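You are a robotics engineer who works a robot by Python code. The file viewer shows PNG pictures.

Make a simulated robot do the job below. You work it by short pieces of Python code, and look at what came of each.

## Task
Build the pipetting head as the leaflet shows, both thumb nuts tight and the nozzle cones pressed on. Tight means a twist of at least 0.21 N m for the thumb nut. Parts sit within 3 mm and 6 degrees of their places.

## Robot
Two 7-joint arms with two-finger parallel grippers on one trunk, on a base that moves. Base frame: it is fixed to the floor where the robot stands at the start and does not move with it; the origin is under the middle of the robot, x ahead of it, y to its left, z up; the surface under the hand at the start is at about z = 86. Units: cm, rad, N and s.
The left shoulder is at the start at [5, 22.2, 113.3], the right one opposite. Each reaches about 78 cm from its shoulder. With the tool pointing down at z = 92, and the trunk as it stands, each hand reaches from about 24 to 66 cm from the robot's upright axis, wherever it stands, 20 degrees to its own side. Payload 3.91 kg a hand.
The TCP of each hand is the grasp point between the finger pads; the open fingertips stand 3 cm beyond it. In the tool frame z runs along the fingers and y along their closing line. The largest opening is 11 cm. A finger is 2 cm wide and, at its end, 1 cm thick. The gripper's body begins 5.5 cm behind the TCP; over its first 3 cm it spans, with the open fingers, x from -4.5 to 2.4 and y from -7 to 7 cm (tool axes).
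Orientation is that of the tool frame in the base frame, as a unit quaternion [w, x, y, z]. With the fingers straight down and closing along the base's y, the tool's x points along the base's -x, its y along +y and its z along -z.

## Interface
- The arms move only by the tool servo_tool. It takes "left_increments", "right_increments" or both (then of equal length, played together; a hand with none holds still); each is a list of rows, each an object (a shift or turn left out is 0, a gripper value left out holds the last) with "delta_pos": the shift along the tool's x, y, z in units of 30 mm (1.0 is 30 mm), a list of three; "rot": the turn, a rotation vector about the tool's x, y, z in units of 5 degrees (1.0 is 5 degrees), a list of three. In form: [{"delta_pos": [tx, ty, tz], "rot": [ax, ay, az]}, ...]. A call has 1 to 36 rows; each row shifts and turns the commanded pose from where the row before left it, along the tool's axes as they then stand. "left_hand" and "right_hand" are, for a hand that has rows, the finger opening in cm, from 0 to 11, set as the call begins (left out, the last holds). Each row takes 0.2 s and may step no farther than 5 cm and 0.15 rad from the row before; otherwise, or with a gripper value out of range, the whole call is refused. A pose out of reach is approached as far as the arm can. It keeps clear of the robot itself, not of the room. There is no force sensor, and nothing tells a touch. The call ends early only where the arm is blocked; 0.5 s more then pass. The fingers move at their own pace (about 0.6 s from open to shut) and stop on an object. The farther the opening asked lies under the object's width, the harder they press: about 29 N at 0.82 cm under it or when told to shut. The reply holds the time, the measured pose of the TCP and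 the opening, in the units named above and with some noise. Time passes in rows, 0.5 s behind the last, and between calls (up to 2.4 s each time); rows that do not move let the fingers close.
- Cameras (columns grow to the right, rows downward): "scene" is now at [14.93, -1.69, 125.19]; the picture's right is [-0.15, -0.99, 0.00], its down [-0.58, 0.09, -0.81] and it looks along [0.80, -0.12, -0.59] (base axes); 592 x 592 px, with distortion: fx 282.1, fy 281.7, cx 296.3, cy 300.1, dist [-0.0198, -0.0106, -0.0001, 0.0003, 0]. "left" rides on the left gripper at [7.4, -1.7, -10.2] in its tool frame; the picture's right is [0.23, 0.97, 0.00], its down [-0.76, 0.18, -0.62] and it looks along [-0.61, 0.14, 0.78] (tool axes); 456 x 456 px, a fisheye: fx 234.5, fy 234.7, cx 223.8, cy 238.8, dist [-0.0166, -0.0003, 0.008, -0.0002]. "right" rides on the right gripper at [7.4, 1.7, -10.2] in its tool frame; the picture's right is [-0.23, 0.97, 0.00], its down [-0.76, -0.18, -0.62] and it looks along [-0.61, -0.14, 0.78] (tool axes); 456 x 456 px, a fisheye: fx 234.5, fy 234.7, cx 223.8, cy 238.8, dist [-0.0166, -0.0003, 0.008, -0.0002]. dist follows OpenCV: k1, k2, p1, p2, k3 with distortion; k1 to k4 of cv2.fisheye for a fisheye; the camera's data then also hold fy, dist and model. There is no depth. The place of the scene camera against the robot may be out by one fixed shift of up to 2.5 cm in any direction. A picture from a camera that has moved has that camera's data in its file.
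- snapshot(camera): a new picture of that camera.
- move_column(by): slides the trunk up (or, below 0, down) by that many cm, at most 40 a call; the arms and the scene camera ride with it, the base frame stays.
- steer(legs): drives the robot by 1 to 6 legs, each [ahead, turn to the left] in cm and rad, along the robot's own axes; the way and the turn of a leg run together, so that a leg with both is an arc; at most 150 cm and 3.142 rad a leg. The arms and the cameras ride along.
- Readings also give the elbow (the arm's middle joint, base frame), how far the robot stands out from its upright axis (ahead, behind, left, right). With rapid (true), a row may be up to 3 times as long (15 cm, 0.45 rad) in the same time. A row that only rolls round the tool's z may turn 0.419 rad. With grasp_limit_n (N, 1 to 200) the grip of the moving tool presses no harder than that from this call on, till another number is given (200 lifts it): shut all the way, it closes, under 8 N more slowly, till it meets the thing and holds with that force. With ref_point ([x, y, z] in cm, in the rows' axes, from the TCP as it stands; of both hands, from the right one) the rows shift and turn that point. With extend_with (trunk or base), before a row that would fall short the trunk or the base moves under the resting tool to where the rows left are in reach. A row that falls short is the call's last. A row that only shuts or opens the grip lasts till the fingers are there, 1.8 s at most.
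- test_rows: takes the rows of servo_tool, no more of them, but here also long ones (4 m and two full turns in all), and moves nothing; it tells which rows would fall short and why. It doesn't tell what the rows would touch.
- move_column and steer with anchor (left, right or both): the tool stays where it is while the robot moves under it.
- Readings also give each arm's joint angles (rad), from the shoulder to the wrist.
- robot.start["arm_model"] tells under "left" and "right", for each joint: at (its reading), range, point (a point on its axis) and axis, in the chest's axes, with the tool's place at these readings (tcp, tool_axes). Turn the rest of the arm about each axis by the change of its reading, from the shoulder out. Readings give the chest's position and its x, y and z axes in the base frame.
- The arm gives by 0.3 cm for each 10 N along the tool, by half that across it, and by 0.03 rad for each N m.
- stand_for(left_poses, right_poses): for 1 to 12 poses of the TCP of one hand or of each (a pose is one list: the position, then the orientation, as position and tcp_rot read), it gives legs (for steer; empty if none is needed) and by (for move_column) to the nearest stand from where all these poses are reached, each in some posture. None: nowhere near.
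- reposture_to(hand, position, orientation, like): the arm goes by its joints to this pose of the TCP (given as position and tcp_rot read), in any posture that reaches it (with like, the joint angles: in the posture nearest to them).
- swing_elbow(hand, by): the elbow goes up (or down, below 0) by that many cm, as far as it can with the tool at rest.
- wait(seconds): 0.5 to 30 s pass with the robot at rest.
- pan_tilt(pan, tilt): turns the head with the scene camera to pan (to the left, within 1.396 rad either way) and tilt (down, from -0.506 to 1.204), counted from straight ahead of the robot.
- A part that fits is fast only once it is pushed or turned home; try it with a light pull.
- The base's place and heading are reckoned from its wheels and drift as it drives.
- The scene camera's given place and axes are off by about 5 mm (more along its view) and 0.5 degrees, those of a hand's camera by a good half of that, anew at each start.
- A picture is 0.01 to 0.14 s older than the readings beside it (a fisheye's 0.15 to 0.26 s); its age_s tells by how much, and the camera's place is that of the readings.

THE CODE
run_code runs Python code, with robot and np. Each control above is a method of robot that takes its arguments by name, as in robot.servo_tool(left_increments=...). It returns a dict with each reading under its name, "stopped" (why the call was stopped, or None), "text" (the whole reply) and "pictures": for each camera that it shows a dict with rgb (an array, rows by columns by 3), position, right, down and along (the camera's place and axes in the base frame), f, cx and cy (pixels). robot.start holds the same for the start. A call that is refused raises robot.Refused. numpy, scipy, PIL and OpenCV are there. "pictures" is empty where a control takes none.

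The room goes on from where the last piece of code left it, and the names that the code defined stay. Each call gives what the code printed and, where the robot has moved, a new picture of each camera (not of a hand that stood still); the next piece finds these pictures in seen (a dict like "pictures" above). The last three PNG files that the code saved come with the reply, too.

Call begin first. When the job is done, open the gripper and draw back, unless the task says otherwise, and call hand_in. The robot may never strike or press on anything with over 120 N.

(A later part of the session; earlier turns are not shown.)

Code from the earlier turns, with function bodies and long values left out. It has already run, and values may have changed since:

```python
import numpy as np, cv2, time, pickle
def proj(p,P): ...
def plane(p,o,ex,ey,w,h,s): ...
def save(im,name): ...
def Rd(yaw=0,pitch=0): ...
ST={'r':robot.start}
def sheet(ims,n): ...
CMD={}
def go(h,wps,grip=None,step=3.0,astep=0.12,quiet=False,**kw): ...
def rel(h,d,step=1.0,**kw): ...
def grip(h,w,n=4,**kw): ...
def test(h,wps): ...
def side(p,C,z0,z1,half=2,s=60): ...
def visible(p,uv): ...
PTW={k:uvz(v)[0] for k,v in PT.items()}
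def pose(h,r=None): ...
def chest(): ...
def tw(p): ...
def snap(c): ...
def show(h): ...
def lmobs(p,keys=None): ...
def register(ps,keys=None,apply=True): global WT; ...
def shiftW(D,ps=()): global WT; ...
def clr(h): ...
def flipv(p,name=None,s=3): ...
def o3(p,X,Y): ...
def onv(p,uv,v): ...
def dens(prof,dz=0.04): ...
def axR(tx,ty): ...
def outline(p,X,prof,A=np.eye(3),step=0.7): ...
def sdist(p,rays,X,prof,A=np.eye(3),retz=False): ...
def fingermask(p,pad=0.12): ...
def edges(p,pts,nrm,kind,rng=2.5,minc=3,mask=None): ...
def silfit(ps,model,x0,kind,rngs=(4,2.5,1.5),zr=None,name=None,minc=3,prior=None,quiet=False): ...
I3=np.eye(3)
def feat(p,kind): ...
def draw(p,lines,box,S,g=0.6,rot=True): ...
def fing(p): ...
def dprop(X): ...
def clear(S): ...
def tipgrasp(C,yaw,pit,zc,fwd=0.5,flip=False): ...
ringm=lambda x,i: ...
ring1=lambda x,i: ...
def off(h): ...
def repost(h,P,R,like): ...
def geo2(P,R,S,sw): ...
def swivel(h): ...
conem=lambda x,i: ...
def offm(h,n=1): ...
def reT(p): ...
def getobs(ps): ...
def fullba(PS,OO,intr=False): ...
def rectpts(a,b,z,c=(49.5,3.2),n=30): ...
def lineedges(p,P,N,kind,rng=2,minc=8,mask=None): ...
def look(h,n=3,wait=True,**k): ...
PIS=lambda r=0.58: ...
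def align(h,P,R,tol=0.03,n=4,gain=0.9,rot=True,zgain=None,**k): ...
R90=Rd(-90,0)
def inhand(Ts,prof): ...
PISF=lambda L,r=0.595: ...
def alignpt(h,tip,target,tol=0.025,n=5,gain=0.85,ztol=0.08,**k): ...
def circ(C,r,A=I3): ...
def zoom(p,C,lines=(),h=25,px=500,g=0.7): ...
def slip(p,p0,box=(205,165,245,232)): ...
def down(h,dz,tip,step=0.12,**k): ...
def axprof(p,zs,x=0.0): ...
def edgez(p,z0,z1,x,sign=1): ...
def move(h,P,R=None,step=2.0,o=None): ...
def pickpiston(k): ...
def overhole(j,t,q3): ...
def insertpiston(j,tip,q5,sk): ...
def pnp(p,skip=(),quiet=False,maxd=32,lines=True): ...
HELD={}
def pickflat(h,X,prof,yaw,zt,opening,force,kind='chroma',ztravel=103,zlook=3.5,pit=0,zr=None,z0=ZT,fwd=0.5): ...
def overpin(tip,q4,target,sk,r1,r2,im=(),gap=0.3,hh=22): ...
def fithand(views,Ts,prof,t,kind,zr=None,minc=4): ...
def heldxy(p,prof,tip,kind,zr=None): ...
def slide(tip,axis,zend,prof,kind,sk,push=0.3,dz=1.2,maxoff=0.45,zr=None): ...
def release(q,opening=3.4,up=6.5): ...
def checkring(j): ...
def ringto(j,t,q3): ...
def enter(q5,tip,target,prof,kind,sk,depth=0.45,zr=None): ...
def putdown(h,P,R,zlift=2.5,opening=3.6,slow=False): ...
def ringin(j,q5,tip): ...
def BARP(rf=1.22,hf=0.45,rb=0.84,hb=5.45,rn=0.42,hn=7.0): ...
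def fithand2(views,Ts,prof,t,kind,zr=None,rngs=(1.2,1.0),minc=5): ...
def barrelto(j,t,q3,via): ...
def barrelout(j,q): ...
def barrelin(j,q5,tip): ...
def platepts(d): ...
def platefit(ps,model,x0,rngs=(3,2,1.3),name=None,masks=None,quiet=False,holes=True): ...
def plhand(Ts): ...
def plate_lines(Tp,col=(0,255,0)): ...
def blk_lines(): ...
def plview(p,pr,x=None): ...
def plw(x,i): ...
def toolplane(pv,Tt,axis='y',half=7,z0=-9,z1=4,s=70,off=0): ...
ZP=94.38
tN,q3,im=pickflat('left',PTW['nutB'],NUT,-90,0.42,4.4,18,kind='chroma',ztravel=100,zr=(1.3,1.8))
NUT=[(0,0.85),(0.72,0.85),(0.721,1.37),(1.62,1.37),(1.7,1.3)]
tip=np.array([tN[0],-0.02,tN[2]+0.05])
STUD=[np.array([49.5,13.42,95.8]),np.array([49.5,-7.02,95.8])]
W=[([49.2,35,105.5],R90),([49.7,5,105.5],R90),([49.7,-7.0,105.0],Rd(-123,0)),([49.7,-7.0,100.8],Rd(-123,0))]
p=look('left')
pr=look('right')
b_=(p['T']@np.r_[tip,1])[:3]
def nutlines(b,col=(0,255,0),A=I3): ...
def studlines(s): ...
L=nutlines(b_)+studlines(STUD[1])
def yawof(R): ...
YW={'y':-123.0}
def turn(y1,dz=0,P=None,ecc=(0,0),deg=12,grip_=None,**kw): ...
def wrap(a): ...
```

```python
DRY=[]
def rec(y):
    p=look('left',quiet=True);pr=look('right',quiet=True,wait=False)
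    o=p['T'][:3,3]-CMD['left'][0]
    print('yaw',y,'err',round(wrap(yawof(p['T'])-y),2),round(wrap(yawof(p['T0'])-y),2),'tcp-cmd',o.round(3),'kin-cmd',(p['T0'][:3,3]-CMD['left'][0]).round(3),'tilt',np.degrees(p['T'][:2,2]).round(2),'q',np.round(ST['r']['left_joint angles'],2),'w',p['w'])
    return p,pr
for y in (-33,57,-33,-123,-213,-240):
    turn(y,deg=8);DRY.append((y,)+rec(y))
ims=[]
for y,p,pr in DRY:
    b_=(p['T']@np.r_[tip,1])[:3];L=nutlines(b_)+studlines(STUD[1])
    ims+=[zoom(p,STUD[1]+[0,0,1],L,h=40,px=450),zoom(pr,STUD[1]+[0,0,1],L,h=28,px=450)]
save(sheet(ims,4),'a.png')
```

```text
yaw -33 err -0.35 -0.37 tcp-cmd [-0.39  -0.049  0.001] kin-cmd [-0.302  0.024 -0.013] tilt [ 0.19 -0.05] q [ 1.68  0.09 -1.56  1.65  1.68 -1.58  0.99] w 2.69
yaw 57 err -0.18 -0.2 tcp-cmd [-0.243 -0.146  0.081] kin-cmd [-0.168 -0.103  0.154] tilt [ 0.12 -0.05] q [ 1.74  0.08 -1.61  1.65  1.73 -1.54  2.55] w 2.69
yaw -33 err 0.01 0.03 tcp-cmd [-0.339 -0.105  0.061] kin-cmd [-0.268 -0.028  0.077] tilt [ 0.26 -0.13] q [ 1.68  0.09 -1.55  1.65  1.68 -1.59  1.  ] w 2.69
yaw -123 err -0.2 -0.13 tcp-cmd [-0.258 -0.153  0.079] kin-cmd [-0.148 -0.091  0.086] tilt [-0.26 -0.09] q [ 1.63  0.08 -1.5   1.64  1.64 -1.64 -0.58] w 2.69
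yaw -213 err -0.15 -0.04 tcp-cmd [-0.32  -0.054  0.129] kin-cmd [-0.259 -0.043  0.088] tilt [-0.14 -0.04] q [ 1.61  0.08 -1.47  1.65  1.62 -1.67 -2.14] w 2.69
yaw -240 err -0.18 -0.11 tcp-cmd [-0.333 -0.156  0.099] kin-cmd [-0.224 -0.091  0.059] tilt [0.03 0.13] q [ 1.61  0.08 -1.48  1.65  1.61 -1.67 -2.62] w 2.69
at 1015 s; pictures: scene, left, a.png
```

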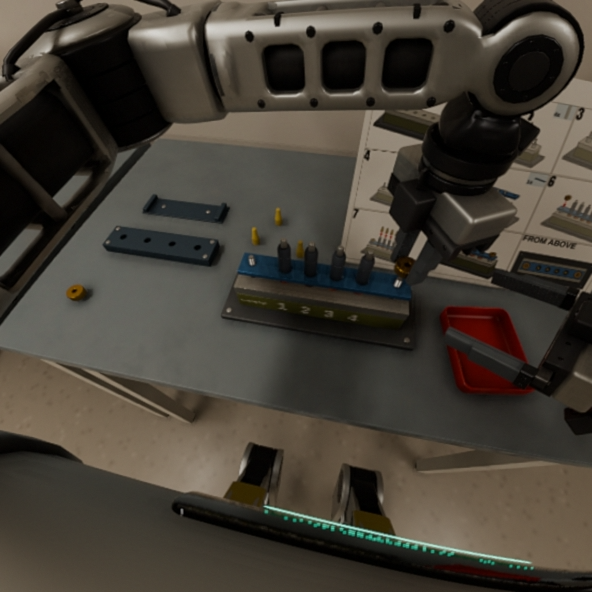

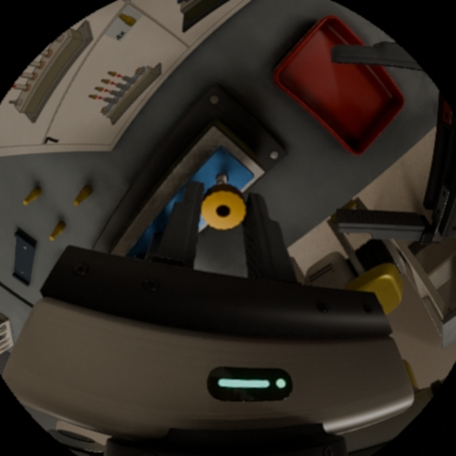

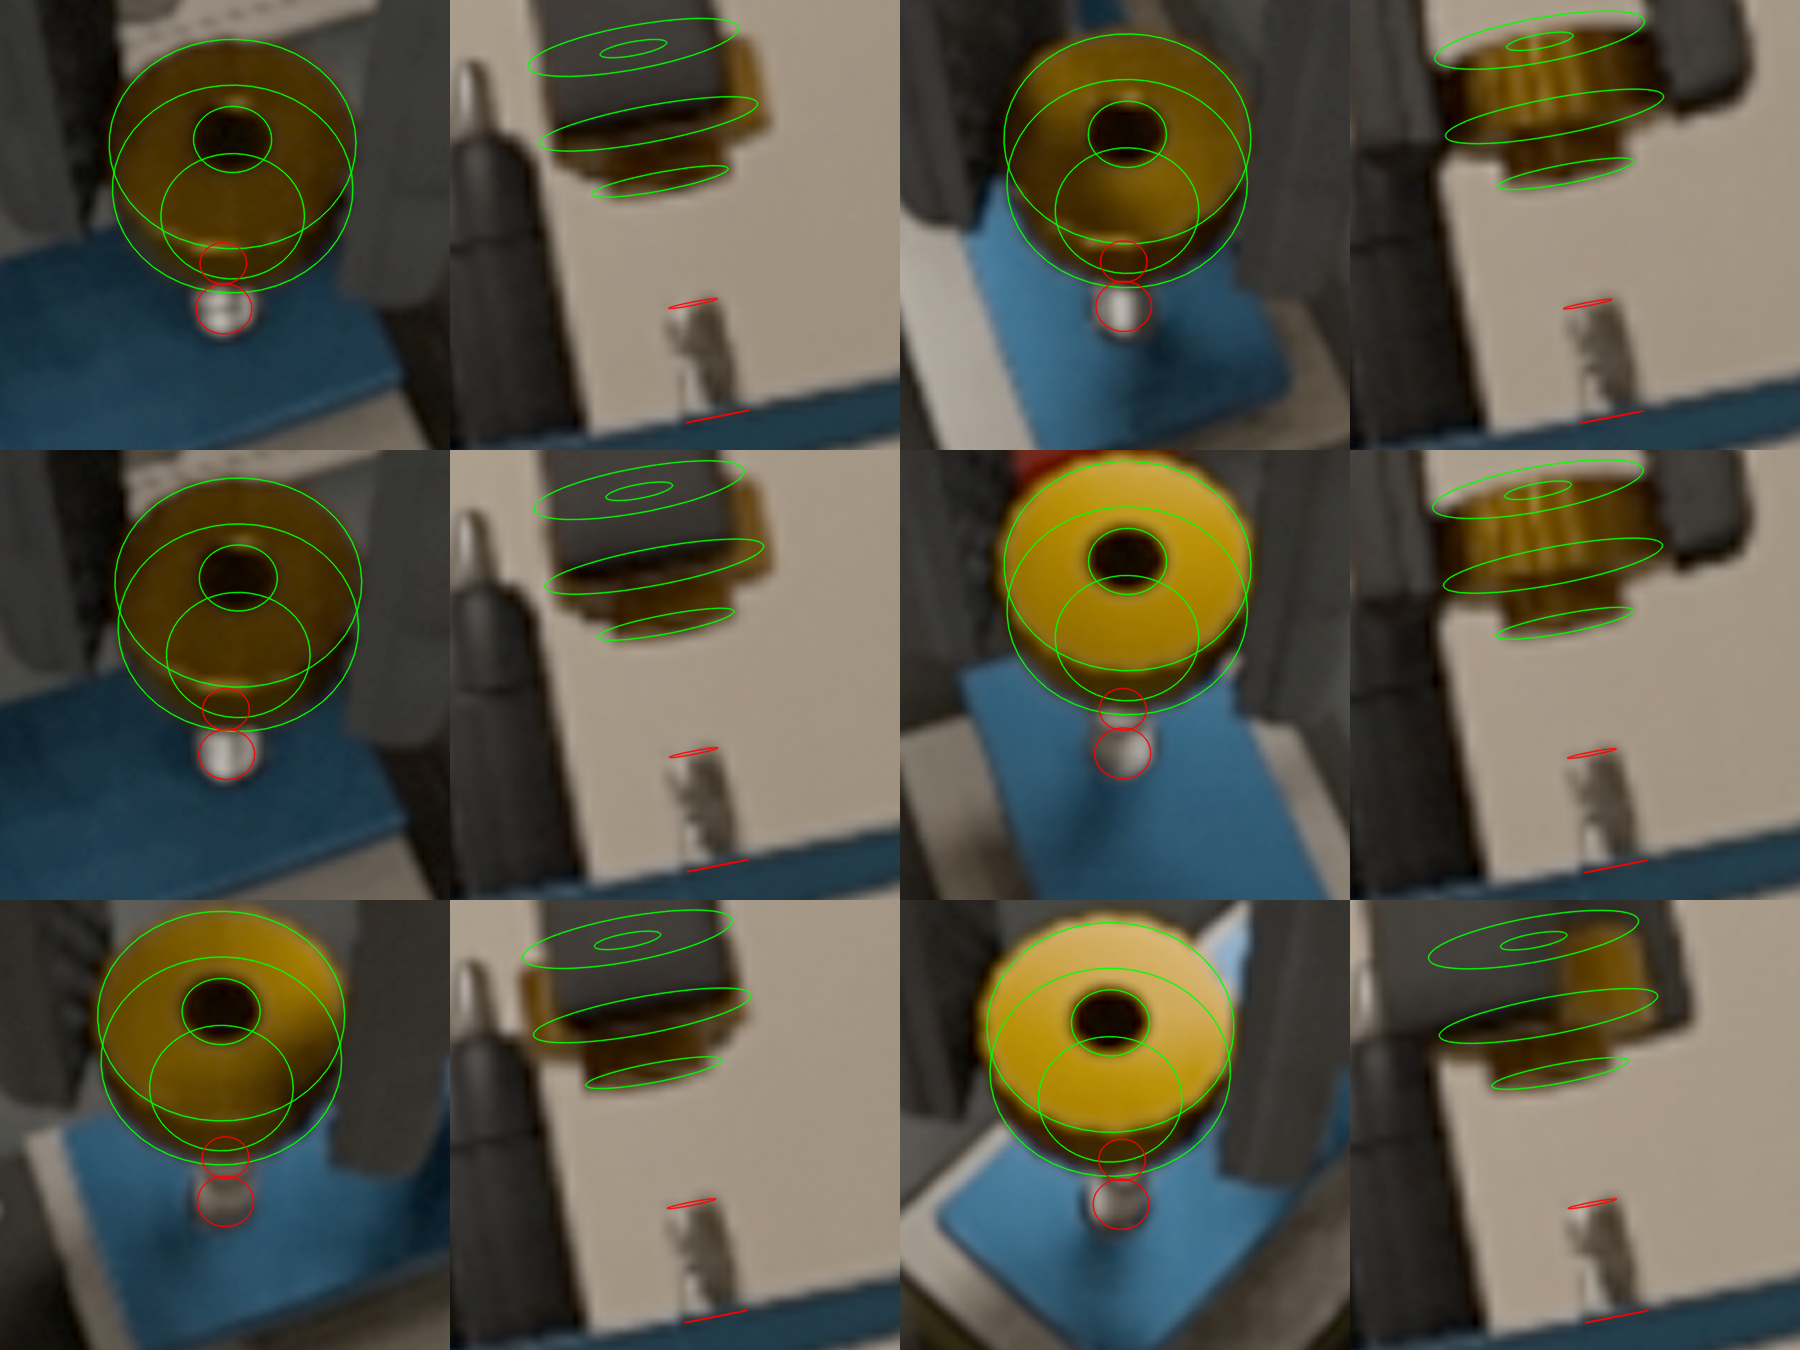

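```python
NUT=[(0,0.78),(0.6,0.78),(0.601,1.38),(1.53,1.38),(1.57,1.33)]
def nutlines(b,col=(0,255,0),A=I3): return [(circ(np.array(b)+A@[0,0,z],r,A),col) for z,r in ((0,0.78),(0.6,1.38),(1.57,1.36),(1.57,0.42))]
tip=np.array([-0.155,-0.02,3.48]);HELD['left']=(tip,NUT)
turn(57,deg=8)
p=alignpt('left',tip,STUD[1]+[0,0,0.35],tol=0.04,ztol=0.13,gain=0.7,n=5)
pr=look('right',quiet=True)
def nutview(p,pr,s,name='a.png',b_=None):
    b_=(p['T']@np.r_[tip,1])[:3] if b_ is None else b_;L=nutlines(b_)+studlines(s);c=np.r_[s[:2],95.8]
    im=[zoom(p,c,h=40,px=450),zoom(p,c,L,h=40,px=450),zoom(pr,c,h=24,px=450),zoom(pr,c,L,h=24,px=450)]
    if name:save(sheet(im,4),name)
    return im
_=nutview(p,pr,STUD[1])
```

```text
e [-0.008 -0.111 -1.307] tilt [ 0.13 -0.05] pnp d [-0.06 -0.01 -0.07]
  e [-0.032  0.009 -0.253] tilt [ 0.06 -0.05] pnp d [-0.07 -0.03 -0.03]
  e [ 0.025  0.022 -0.088] tilt [ 0.09 -0.09] pnp d [-0.08 -0.05 -0.01]
at 1028 s; pictures: scene, left, a.png
```

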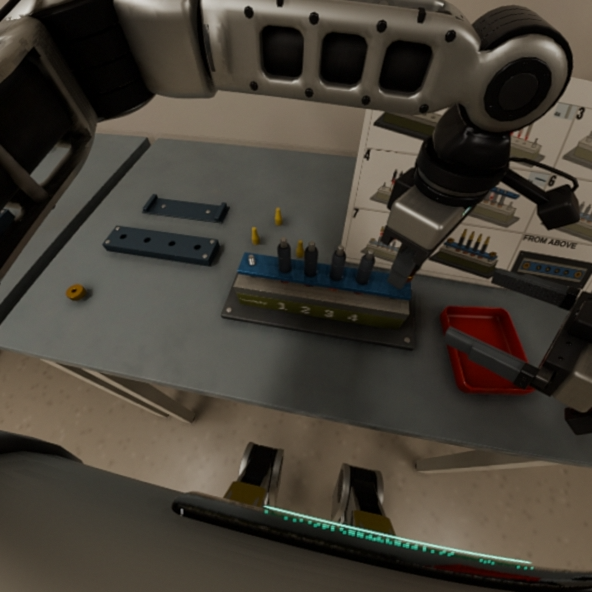

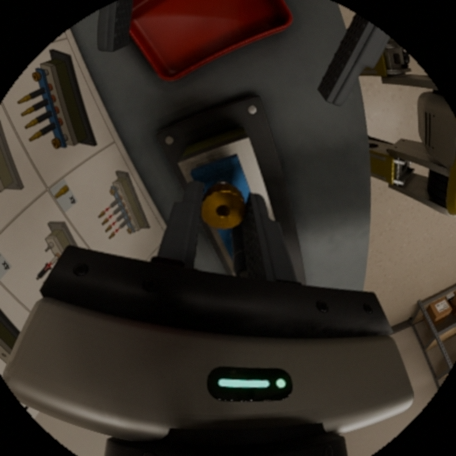

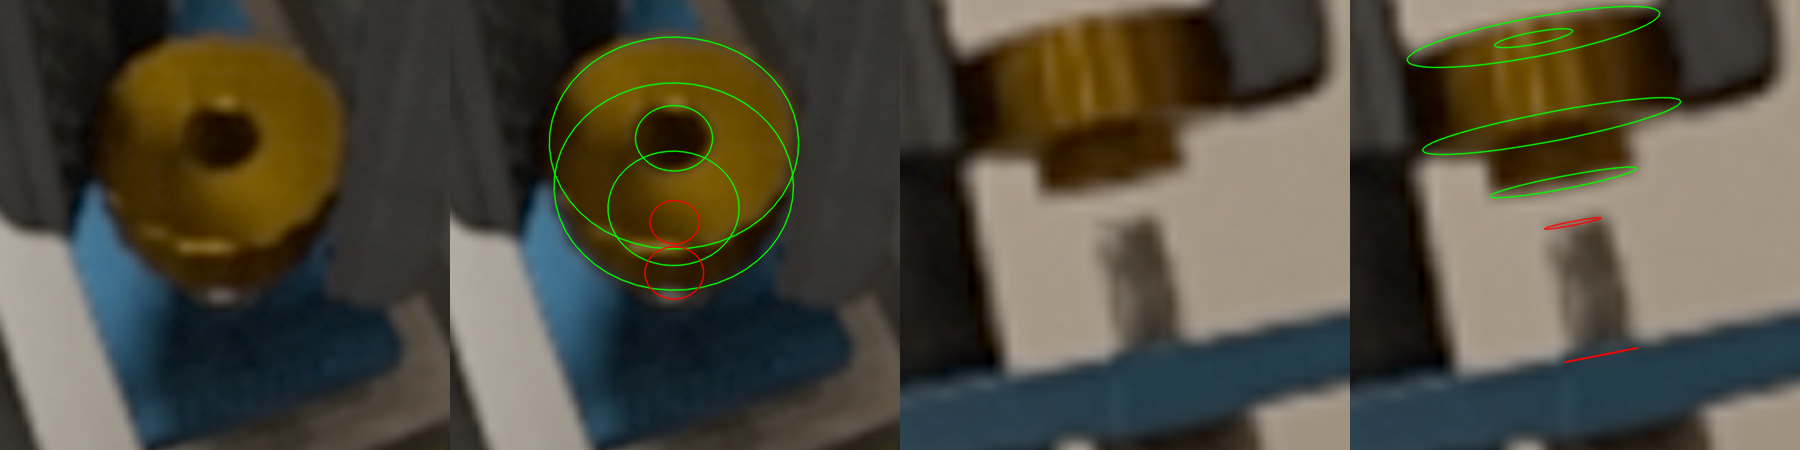

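```python
p=down('left',0.4,tip)
for i in range(6):
    p=down('left',0.17,tip)
    if p['T'][2,3]-CMD['left'][0][2]>0.27: print('contact');break
pr=look('right',quiet=True);_=nutview(p,pr,STUD[1])
```

```text
tip [49.516 -7.14  95.781] tcp-cmd [-0.264 -0.18  -0.047] tilt [ 0.09 -0.13] w 2.69
  tip [49.525 -7.116 95.675] tcp-cmd [-0.256 -0.159  0.018] tilt [ 0.12 -0.07] w 2.69
  tip [49.495 -7.106 95.419] tcp-cmd [-0.285 -0.148 -0.069] tilt [ 0.1 -0.1] w 2.69
  tip [49.47  -7.094 95.342] tcp-cmd [-0.32  -0.144  0.023] tilt [0.27 0.04] w 2.69
  tip [49.47  -7.074 95.19 ] tcp-cmd [-0.32  -0.114  0.042] tilt [ 0.25 -0.12] w 2.69
  tip [49.519 -7.083 95.014] tcp-cmd [-0.271 -0.129  0.036] tilt [ 0.26 -0.04] w 2.69
  tip [49.519 -7.09  95.033] tcp-cmd [-0.271 -0.13   0.225] tilt [ 0.27 -0.12] w 2.69
at 1037 s; pictures: scene, left, a.png
```

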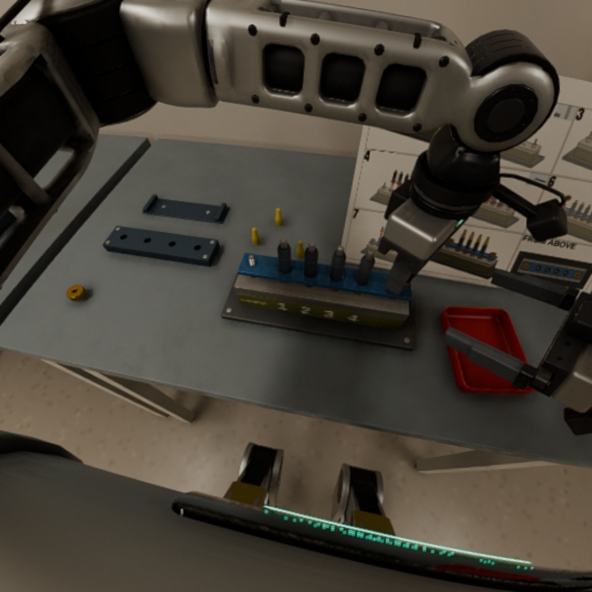

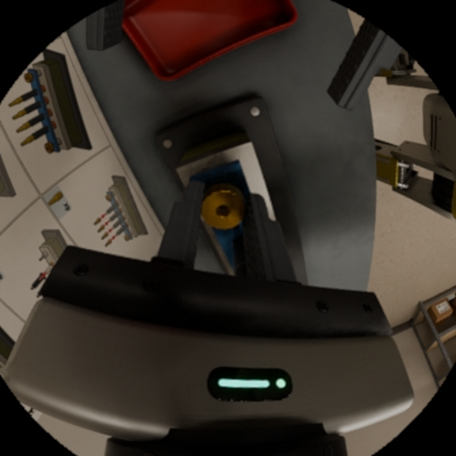

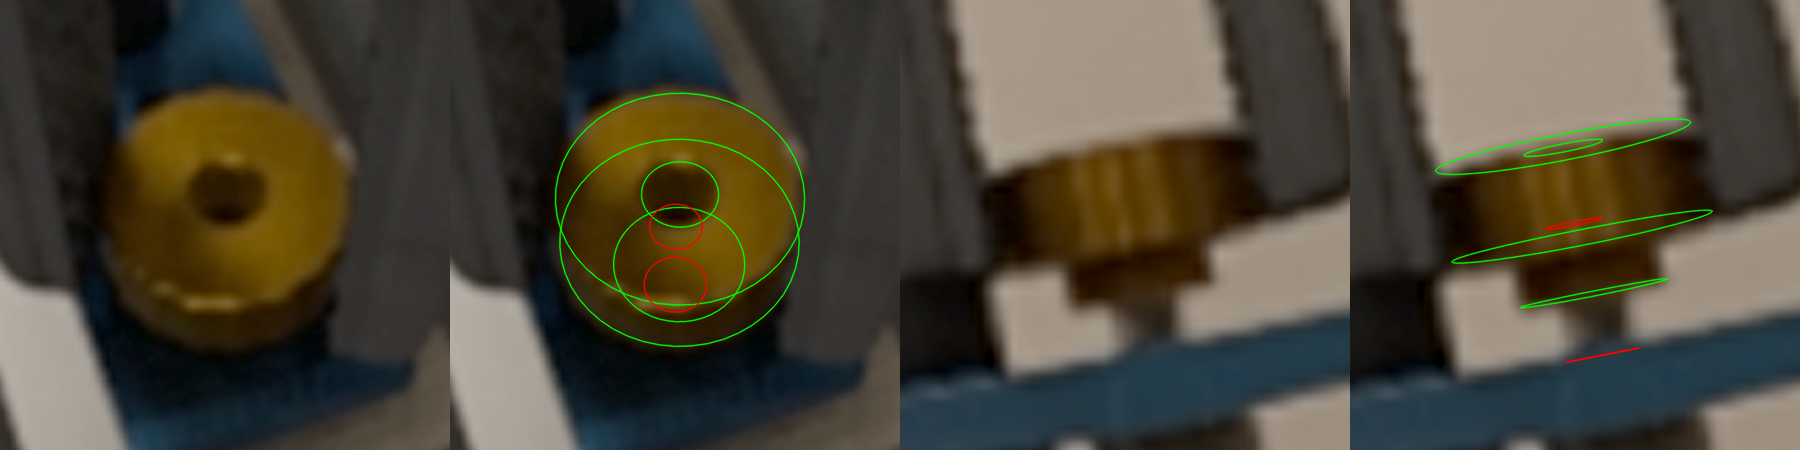

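```python
LOG=[];ims=[]
def st(y,dz,ecc=None,deg=8,**kw):
    turn(y,dz=dz,ecc=tip[:2] if ecc is None else ecc,deg=deg,**kw);p,pr=rec(y);b=(p['T']@np.r_[tip,1])[:3];print('    foot',b.round(3));LOG.append((y,p,pr));return p,pr
for y,dz in ((-33,-0.04),(-123,-0.04)):
    p,pr=st(y,dz);ims+=nutview(p,pr,STUD[1],None)
save(sheet(ims,4),'a.png')
```

```text
yaw -33 err -0.19 -0.22 tcp-cmd [-0.377 -0.047  0.184] kin-cmd [-0.273  0.014  0.224] tilt [-0.18 -0.17] q [ 1.64  0.09 -1.59  1.66  1.64 -1.55  1.  ] w 2.67
    foot [49.386 -7.01  94.952]
yaw -123 err -0.24 -0.25 tcp-cmd [-0.238  0.022  0.175] kin-cmd [-0.161  0.043  0.268] tilt [-0.03  0.01] q [ 1.62  0.09 -1.57  1.66  1.62 -1.57 -0.58] w 2.67
    foot [49.533 -6.929 94.903]
at 1043 s; pictures: scene, left, a.png
```

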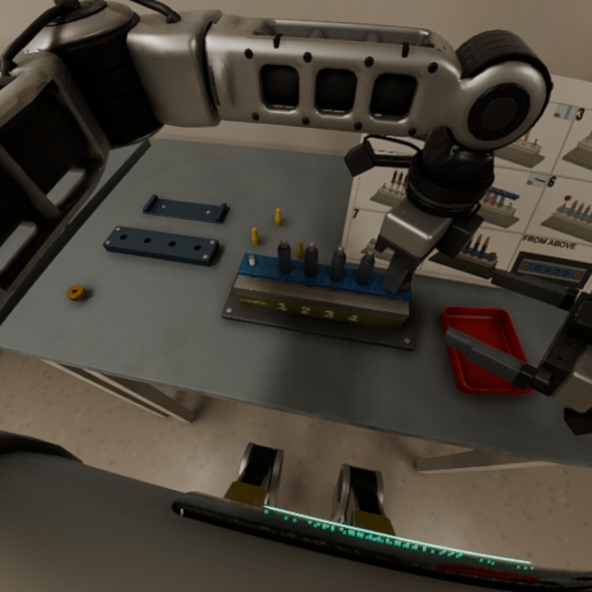

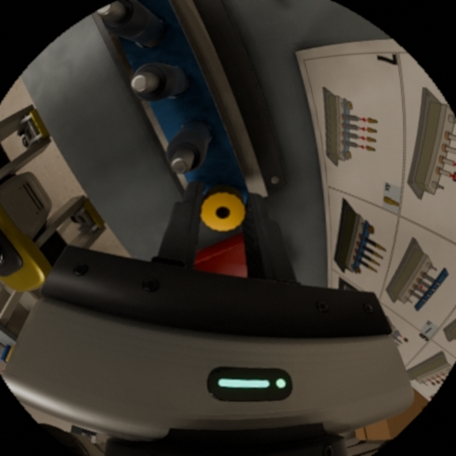

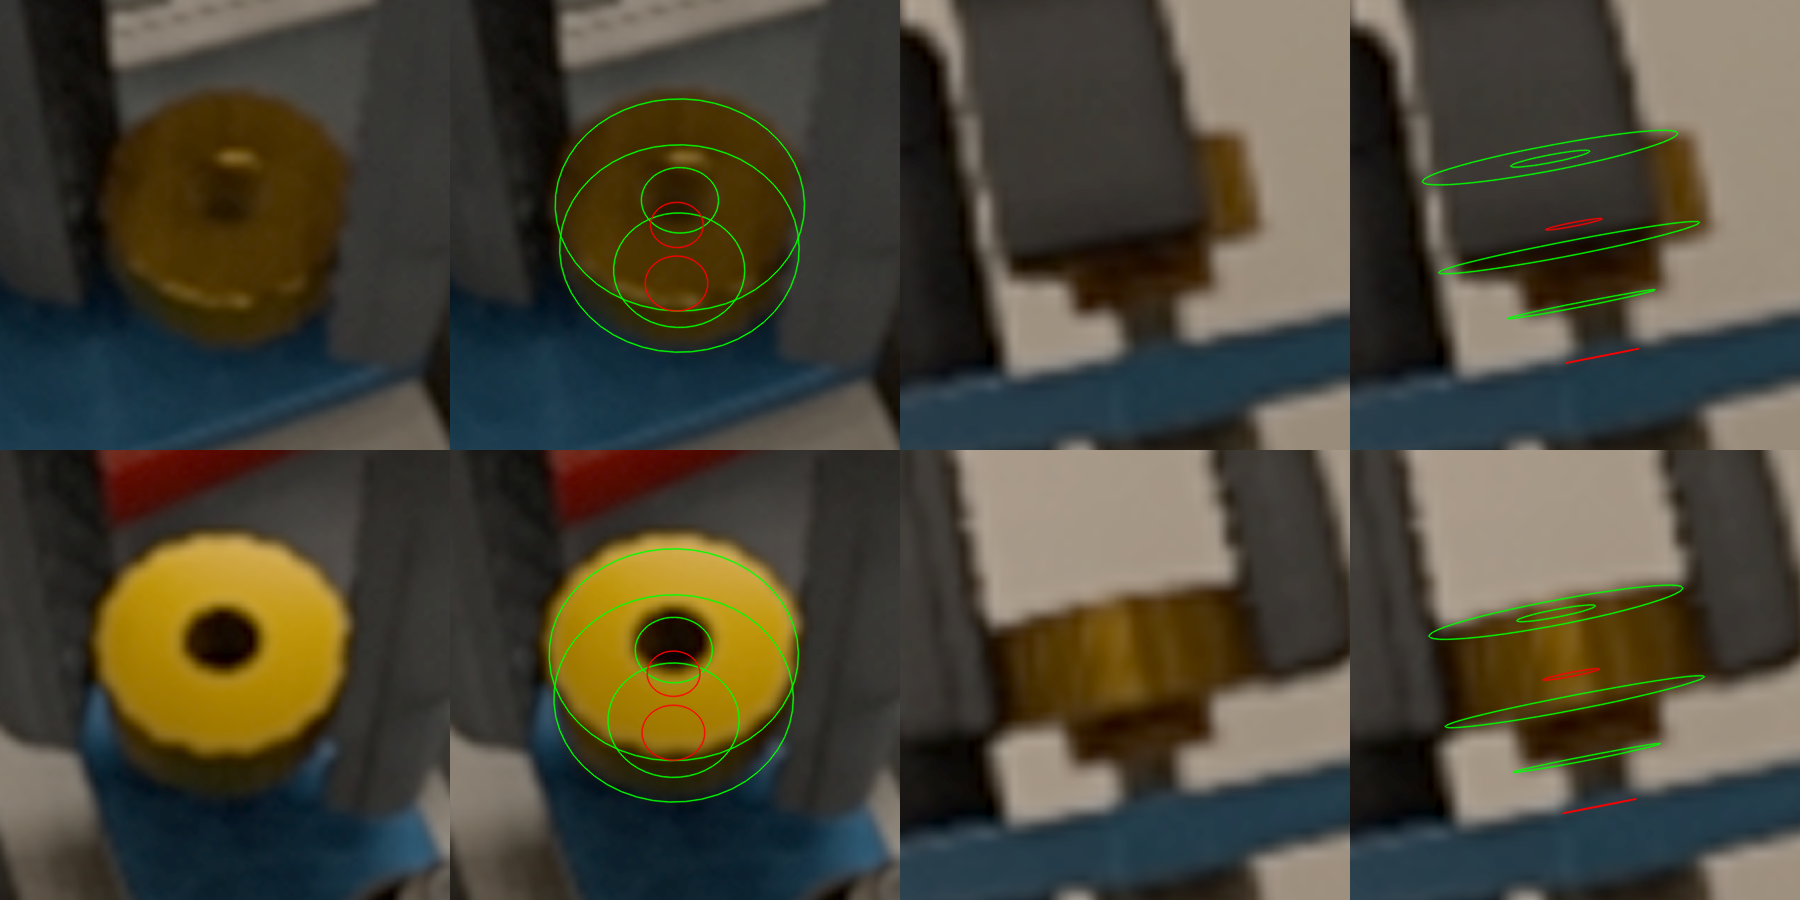

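```python
p,pr=st(-240,-0.03)
def rect(pr,s,z0=93.3,z1=97.2,half=2.0,S=60):
    d=np.array(s[:2])-pr['position'][:2];d/=np.linalg.norm(d);ex=np.array([d[1],-d[0],0])
    return plane(pr,np.array([s[0],s[1],z1])-ex*half,ex,[0,0,-1],2*half,z1-z0,S),z1,half,S
def gap(pr,s):
    im,z1,half,S=rect(pr,s);im=im.astype(float);g=im[:,:,2]*0.5+im[:,:,1]*0.5;rb=im[:,:,0]
    out=[]
    from scipy.ndimage import gaussian_filter1d as gf
    for a,b in ((-0.68,-0.52),(0.52,0.68)):
        c=g[:,int((half+a)*S):int((half+b)*S)].mean(1);d=gf(c,3,order=1)
        i0,i1=int((z1-95.4)*S),int((z1-94.35)*S);i=i0+np.argmax(d[i0:i1]);out.append(z1-i/S)
    c=rb[:,int((half+0.95)*S):int((half+1.3)*S)].mean(1);d=gf(c,3,order=1);i0,i1=int((z1-94.7)*S),int((z1-94.1)*S);zp=z1-(i0+np.argmin(d[i0:i1]))/S
    return np.round(out,3),round(zp,3),round(np.mean(out)-zp,3)
for y,p_,pr_ in LOG: print(y,gap(pr_,STUD[1]))
save(np.hstack([side(pr_,STUD[1],93.3,97.2,s=110) for y,p_,pr_ in LOG]),'a.png')
```

```text
yaw -240 err -0.55 -0.5 tcp-cmd [-0.208 -0.164  0.195] kin-cmd [-0.197 -0.113  0.259] tilt [ 0.19 -0.26] q [ 1.59  0.08 -1.54  1.65  1.59 -1.6  -2.62] w 2.67
    foot [49.578 -7.131 94.892]
-33 (array([94.933, 94.917]), np.float64(94.433), np.float64(0.492))
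-123 (array([94.917, 94.9  ]), np.float64(94.45), np.float64(0.458))
-240 (array([94.883, 94.883]), np.float64(94.45), np.float64(0.433))
at 1047 s; pictures: scene, left, a.png
```

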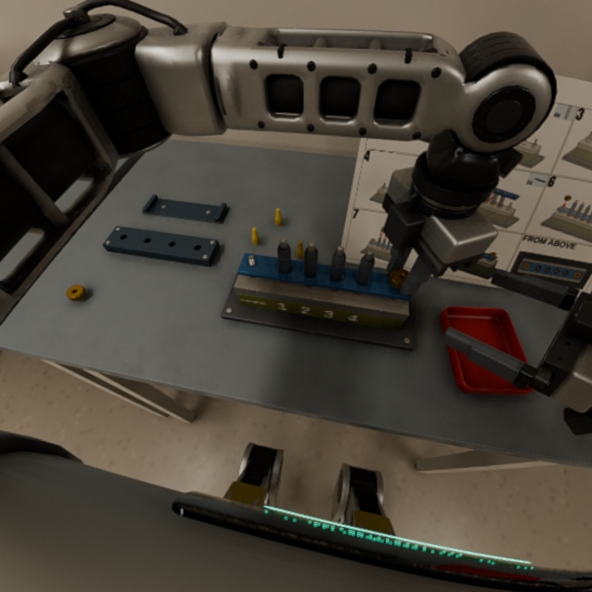

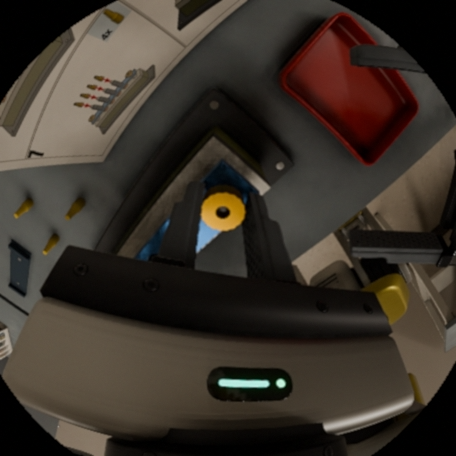

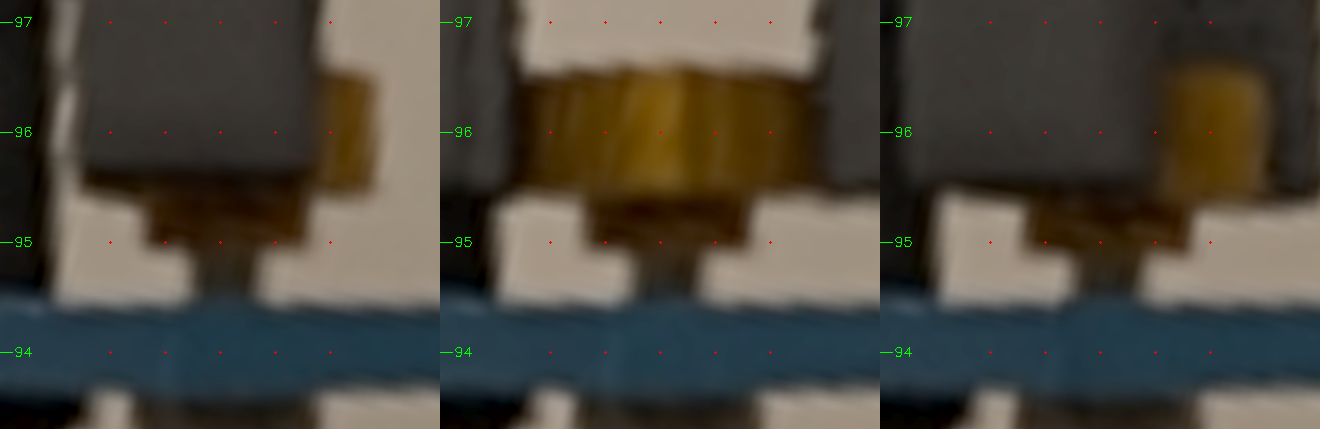

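```python
tip=np.array([0,-0.02,3.35]);HELD['left']=(tip,NUT)
AX=np.array([49.81,-6.93])
def regrip(zf,force=12,y0=57,op=3.7):
    grip('left',op,n=3)
    turn(YW['y'],P=np.r_[AX,zf+3.3]) if False else go('left',[(np.r_[AX,zf+3.3],None)],step=0.3,quiet=True)
    turn(y0,deg=15)
    grip('left',0,n=7,grasp_limit_n=force)
rel('left',[0,0,0.1],quiet=True)
zf=94.88;ims=[]
for k in range(2):
    regrip(zf);p,pr=st(-240,-0.1,ecc=(0,0),deg=8);g=gap(pr,STUD[1]);print('   gap',g);zf=94.44+g[2]
    ims+=nutview(p,pr,STUD[1],None)
save(sheet(ims,4),'a.png')
```

```text
width 3.66
width 2.7
yaw -240 err -0.29 -0.22 tcp-cmd [-0.291 -0.119  0.1  ] kin-cmd [-0.223 -0.133  0.112] tilt [-0.06 -0.03] q [ 1.59  0.09 -1.54  1.65  1.59 -1.6  -2.62] w 2.67
    foot [49.533 -7.041 94.83 ]
   gap (array([94.75, 94.75]), np.float64(94.45), np.float64(0.3))
width 3.69
width 2.68
yaw -240 err -0.12 -0.02 tcp-cmd [-0.292 -0.094  0.234] kin-cmd [-0.196 -0.06   0.237] tilt [-0.07 -0.34] q [ 1.59  0.09 -1.54  1.66  1.59 -1.59 -2.62] w 2.71
    foot [49.531 -7.034 94.824]
   gap (array([94.667, 94.65 ]), np.float64(94.433), np.float64(0.225))
at 1082 s; pictures: scene, a.png
```

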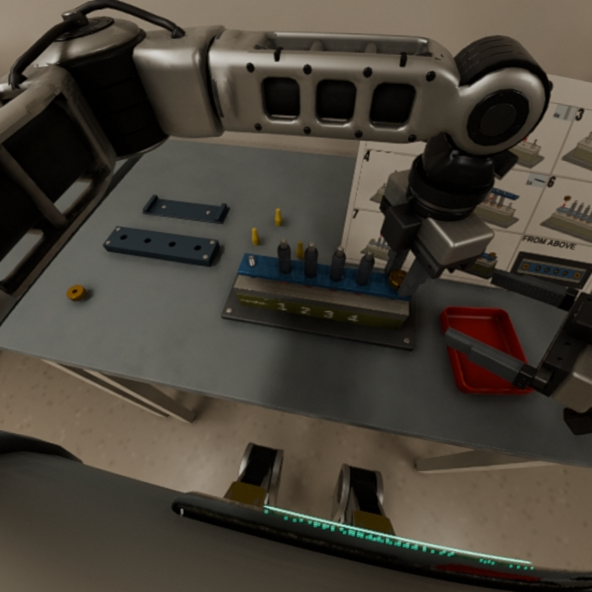

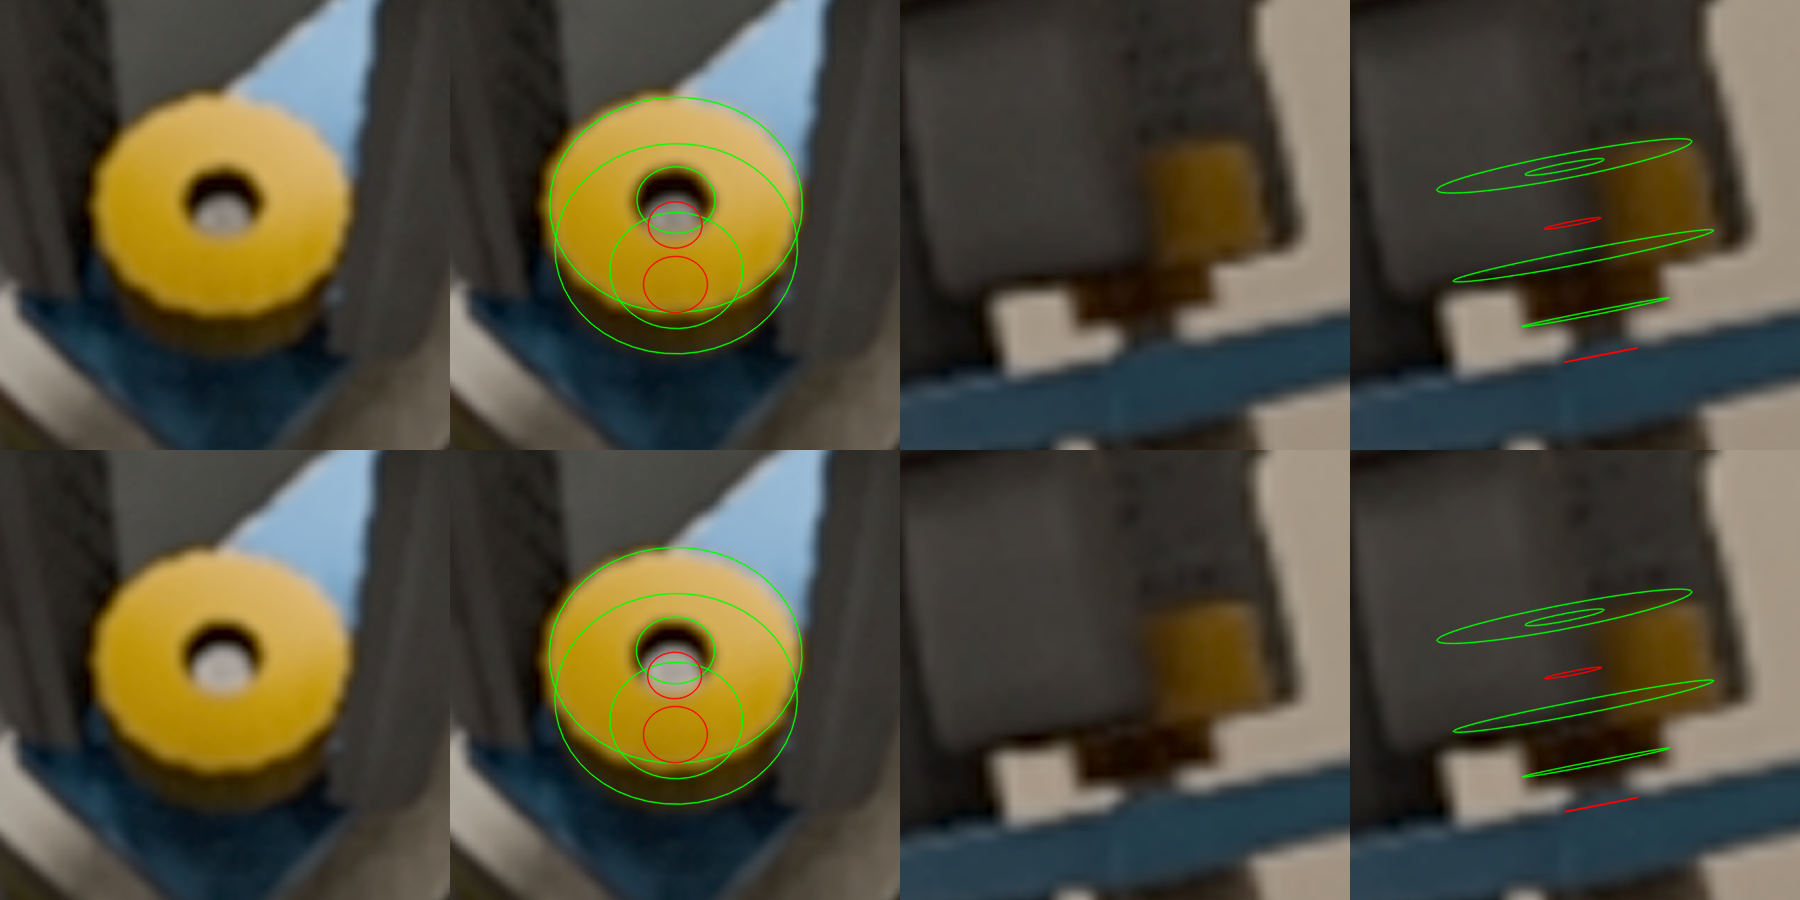

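```python
from scipy.ndimage import map_coordinates as mc, gaussian_filter1d as gf
def knurl(p,s,ztop,plot=False):
    "outline of the nut's top face, in bench angles"
    c=np.array([s[0],s[1],ztop]);rgb=p['rgb'].astype(float);Y=(rgb[:,:,0]+rgb[:,:,1])/2-rgb[:,:,2]
    th=np.radians(np.arange(0,360,1.0));rr=np.arange(0.9,1.8,0.01)
    for it in range(3):
        P=c+np.stack([np.outer(np.cos(th),rr),np.outer(np.sin(th),rr),np.zeros((360,len(rr)))],-1)
        uv=proj(p,P.reshape(-1,3))-0.5;V=mc(Y,[uv[:,1],uv[:,0]],order=3).reshape(360,-1)
        d=-gf(V,5,axis=1,order=1);w=np.clip(d-0.4*d.max(1,keepdims=True),0,None);r=(w*rr).sum(1)/(w.sum(1)+1e-9)
        A=np.c_[np.ones(360),np.cos(th),np.sin(th)];x=np.linalg.lstsq(A,r,rcond=None)[0];c[:2]+=x[1:]
    res=r-gf(r,8,mode='wrap');res=np.clip(res,-0.04,0.04)
    return c,res,V
for y,p_,pr_ in LOG[1:]:
    c,res,V=knurl(p_,STUD[1],96.3);F=np.fft.rfft(res)/180;k=np.argsort(-np.abs(F))[:4];print(y,c.round(3),k,np.abs(F[k]).round(4))
ims=[]
for k in range(2):
    regrip(zf);p,pr=st(-240,-0.1,ecc=(0,0),deg=8);g=gap(pr,STUD[1]);print('   gap',g);zf-=0.105
    ims+=nutview(p,pr,STUD[1],None)
save(sheet(ims,4),'a.png')
```

```text
-123 [49.482 -7.216 96.3  ] [18  7 14 17] [0.01  0.003 0.003 0.003]
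-240 [49.349 -6.971 96.3  ] [18 17 14 12] [0.009 0.004 0.004 0.003]
-240 [49.416 -7.032 96.3  ] [18 11 14  7] [0.008 0.004 0.003 0.003]
-240 [49.454 -7.068 96.3  ] [18 11  7 10] [0.008 0.003 0.003 0.003]
width 3.68
width 2.7
yaw -240 err -0.06 0.02 tcp-cmd [-0.292 -0.086  0.414] kin-cmd [-0.192 -0.031  0.403] tilt [-0.25 -0.04] q [ 1.59  0.09 -1.54  1.65  1.59 -1.6  -2.62] w 2.66
    foot [49.521 -7.008 94.929]
   gap (array([94.583, 94.55 ]), np.float64(94.433), np.float64(0.133))
width 3.67
width 2.69
yaw -240 err 0.36 0.45 tcp-cmd [-0.263 -0.158  0.525] kin-cmd [-0.151 -0.164  0.539] tilt [-0.1   0.01] q [ 1.58  0.08 -1.54  1.65  1.59 -1.6  -2.61] w 2.66
    foot [49.558 -7.077 94.935]
   gap (array([94.6  , 94.483]), np.float64(94.433), np.float64(0.108))
at 1116 s; pictures: scene, a.png
```

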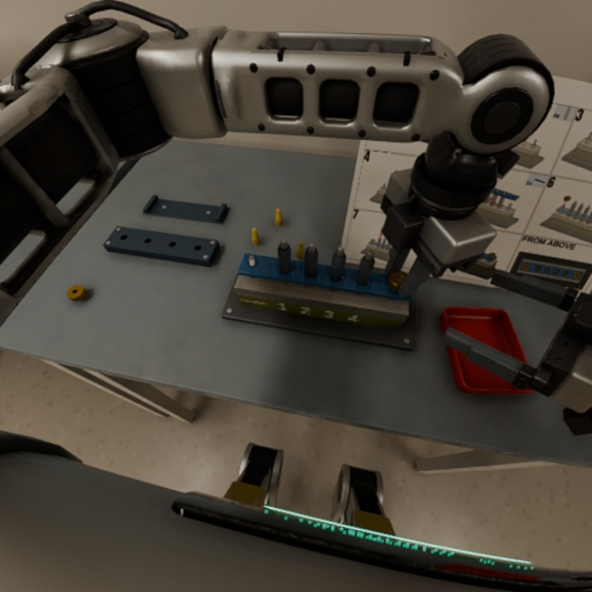

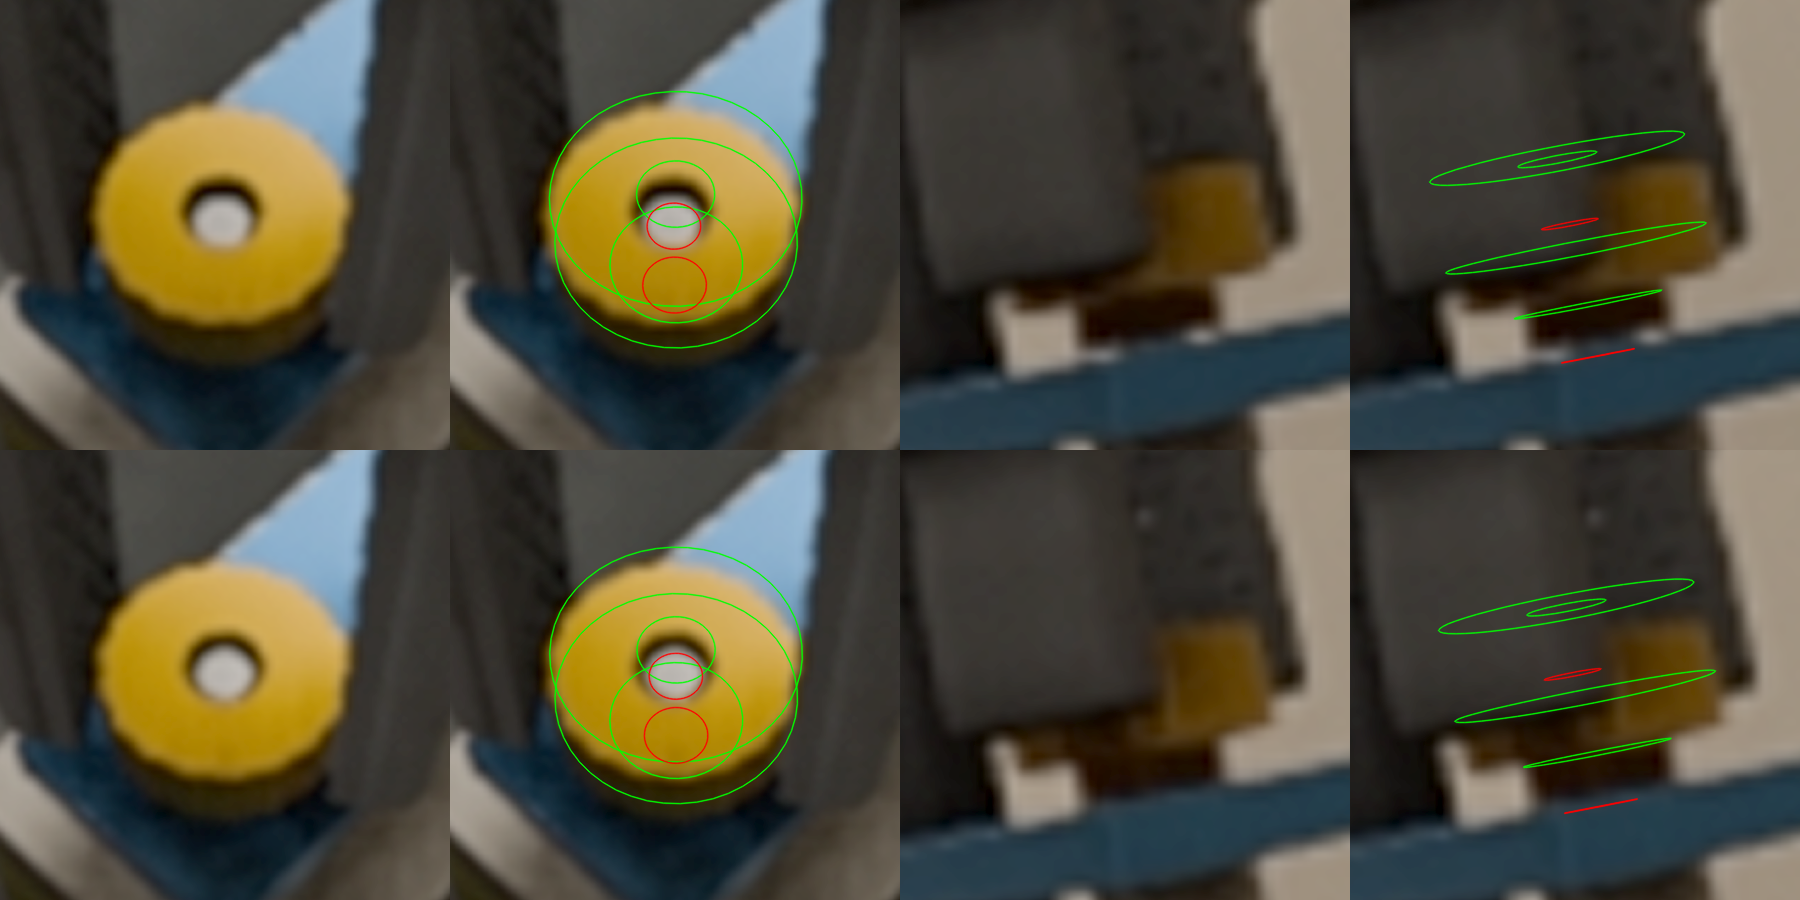

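```python
print(ST['r']['text'][:900])
grip('left',3.7,n=3);_=rec(-240)
rel('left',[0,0,1.0],step=0.3,quiet=True);_=rec(-240)
rel('left',[0,0,-1.0],step=0.3,quiet=True);p,pr=rec(-240)
print(CMD['left']);_=nutview(p,pr,STUD[1])
```

```text
t: 1116.5
left_position: [47.91, -15.24, 98.26]
left_tcp_rot: [-0.001, 0.821, -0.57, 0.0]
left_grip_width: 2.66
left_joint angles: [1.585, 0.084, -1.538, 1.648, 1.588, -1.604, -2.611]
left_elbow: [51.22, 13.6, 116.45]
right_position: [41.4, -24.73, 97.98]
right_tcp_rot: [0.543, -0.308, 0.748, 0.227]
right_grip_width: 10.99
right_joint angles: [1.997, 1.651, -2.581, 2.48, 2.749, -0.037, -1.686]
right_elbow: [7.56, -54.67, 113.94]
trunk travel left (down, up): [-40.0, 8.2]
robot x, y, heading: [12.8, -2.55, -0.179]
stands out: [44.7, 29.3, 29.3, 58.4]
chest position: [12.54, -2.66, 115.93]
chest axes: [[0.9837, -0.1799, 0.0001], [0.1799, 0.9837, -0.0002], [-0.0001, 0.0003, 1.0]]
head pan, tilt: [0.202, 0.998]
width 3.67
yaw -240 err 0.34 0.42 tcp-cmd [-0.267 -0.171  0.463] kin-cmd [-0.179 -0.191  0.468] tilt [-0.15 -0.05] q [ 1.58  0.08 -1.54  1.65  1.59 -1.6  -2.61] w 3.67
yaw -240 err 0.36 0.39 tcp-cmd [-0.259 -0.183  0.606] kin-cmd [-0.169 -0.17   0.56 ] tilt [-0.05 -0.02] q [ 1.6   0.08 -1.52  1.65  1.6  -1.62 -2.61] w 3.67
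yaw -240 err 0.35 0.43 tcp-cmd [-0.264 -0.078  0.457] kin-cmd [-0.178 -0.047  0.476] tilt [-0.18  0.05] q [ 1.58  0.09 -1.54  1.65  1.58 -1.61 -2.61] w 3.67
(array([49.81, -6.93, 97.76]), array([[ 0.5  , -0.866,  0.   ],
       [-0.866, -0.5  ,  0.   ],
       [ 0.   ,  0.   , -1.   ]]))
at 1121 s; pictures: scene, left, a.png
```

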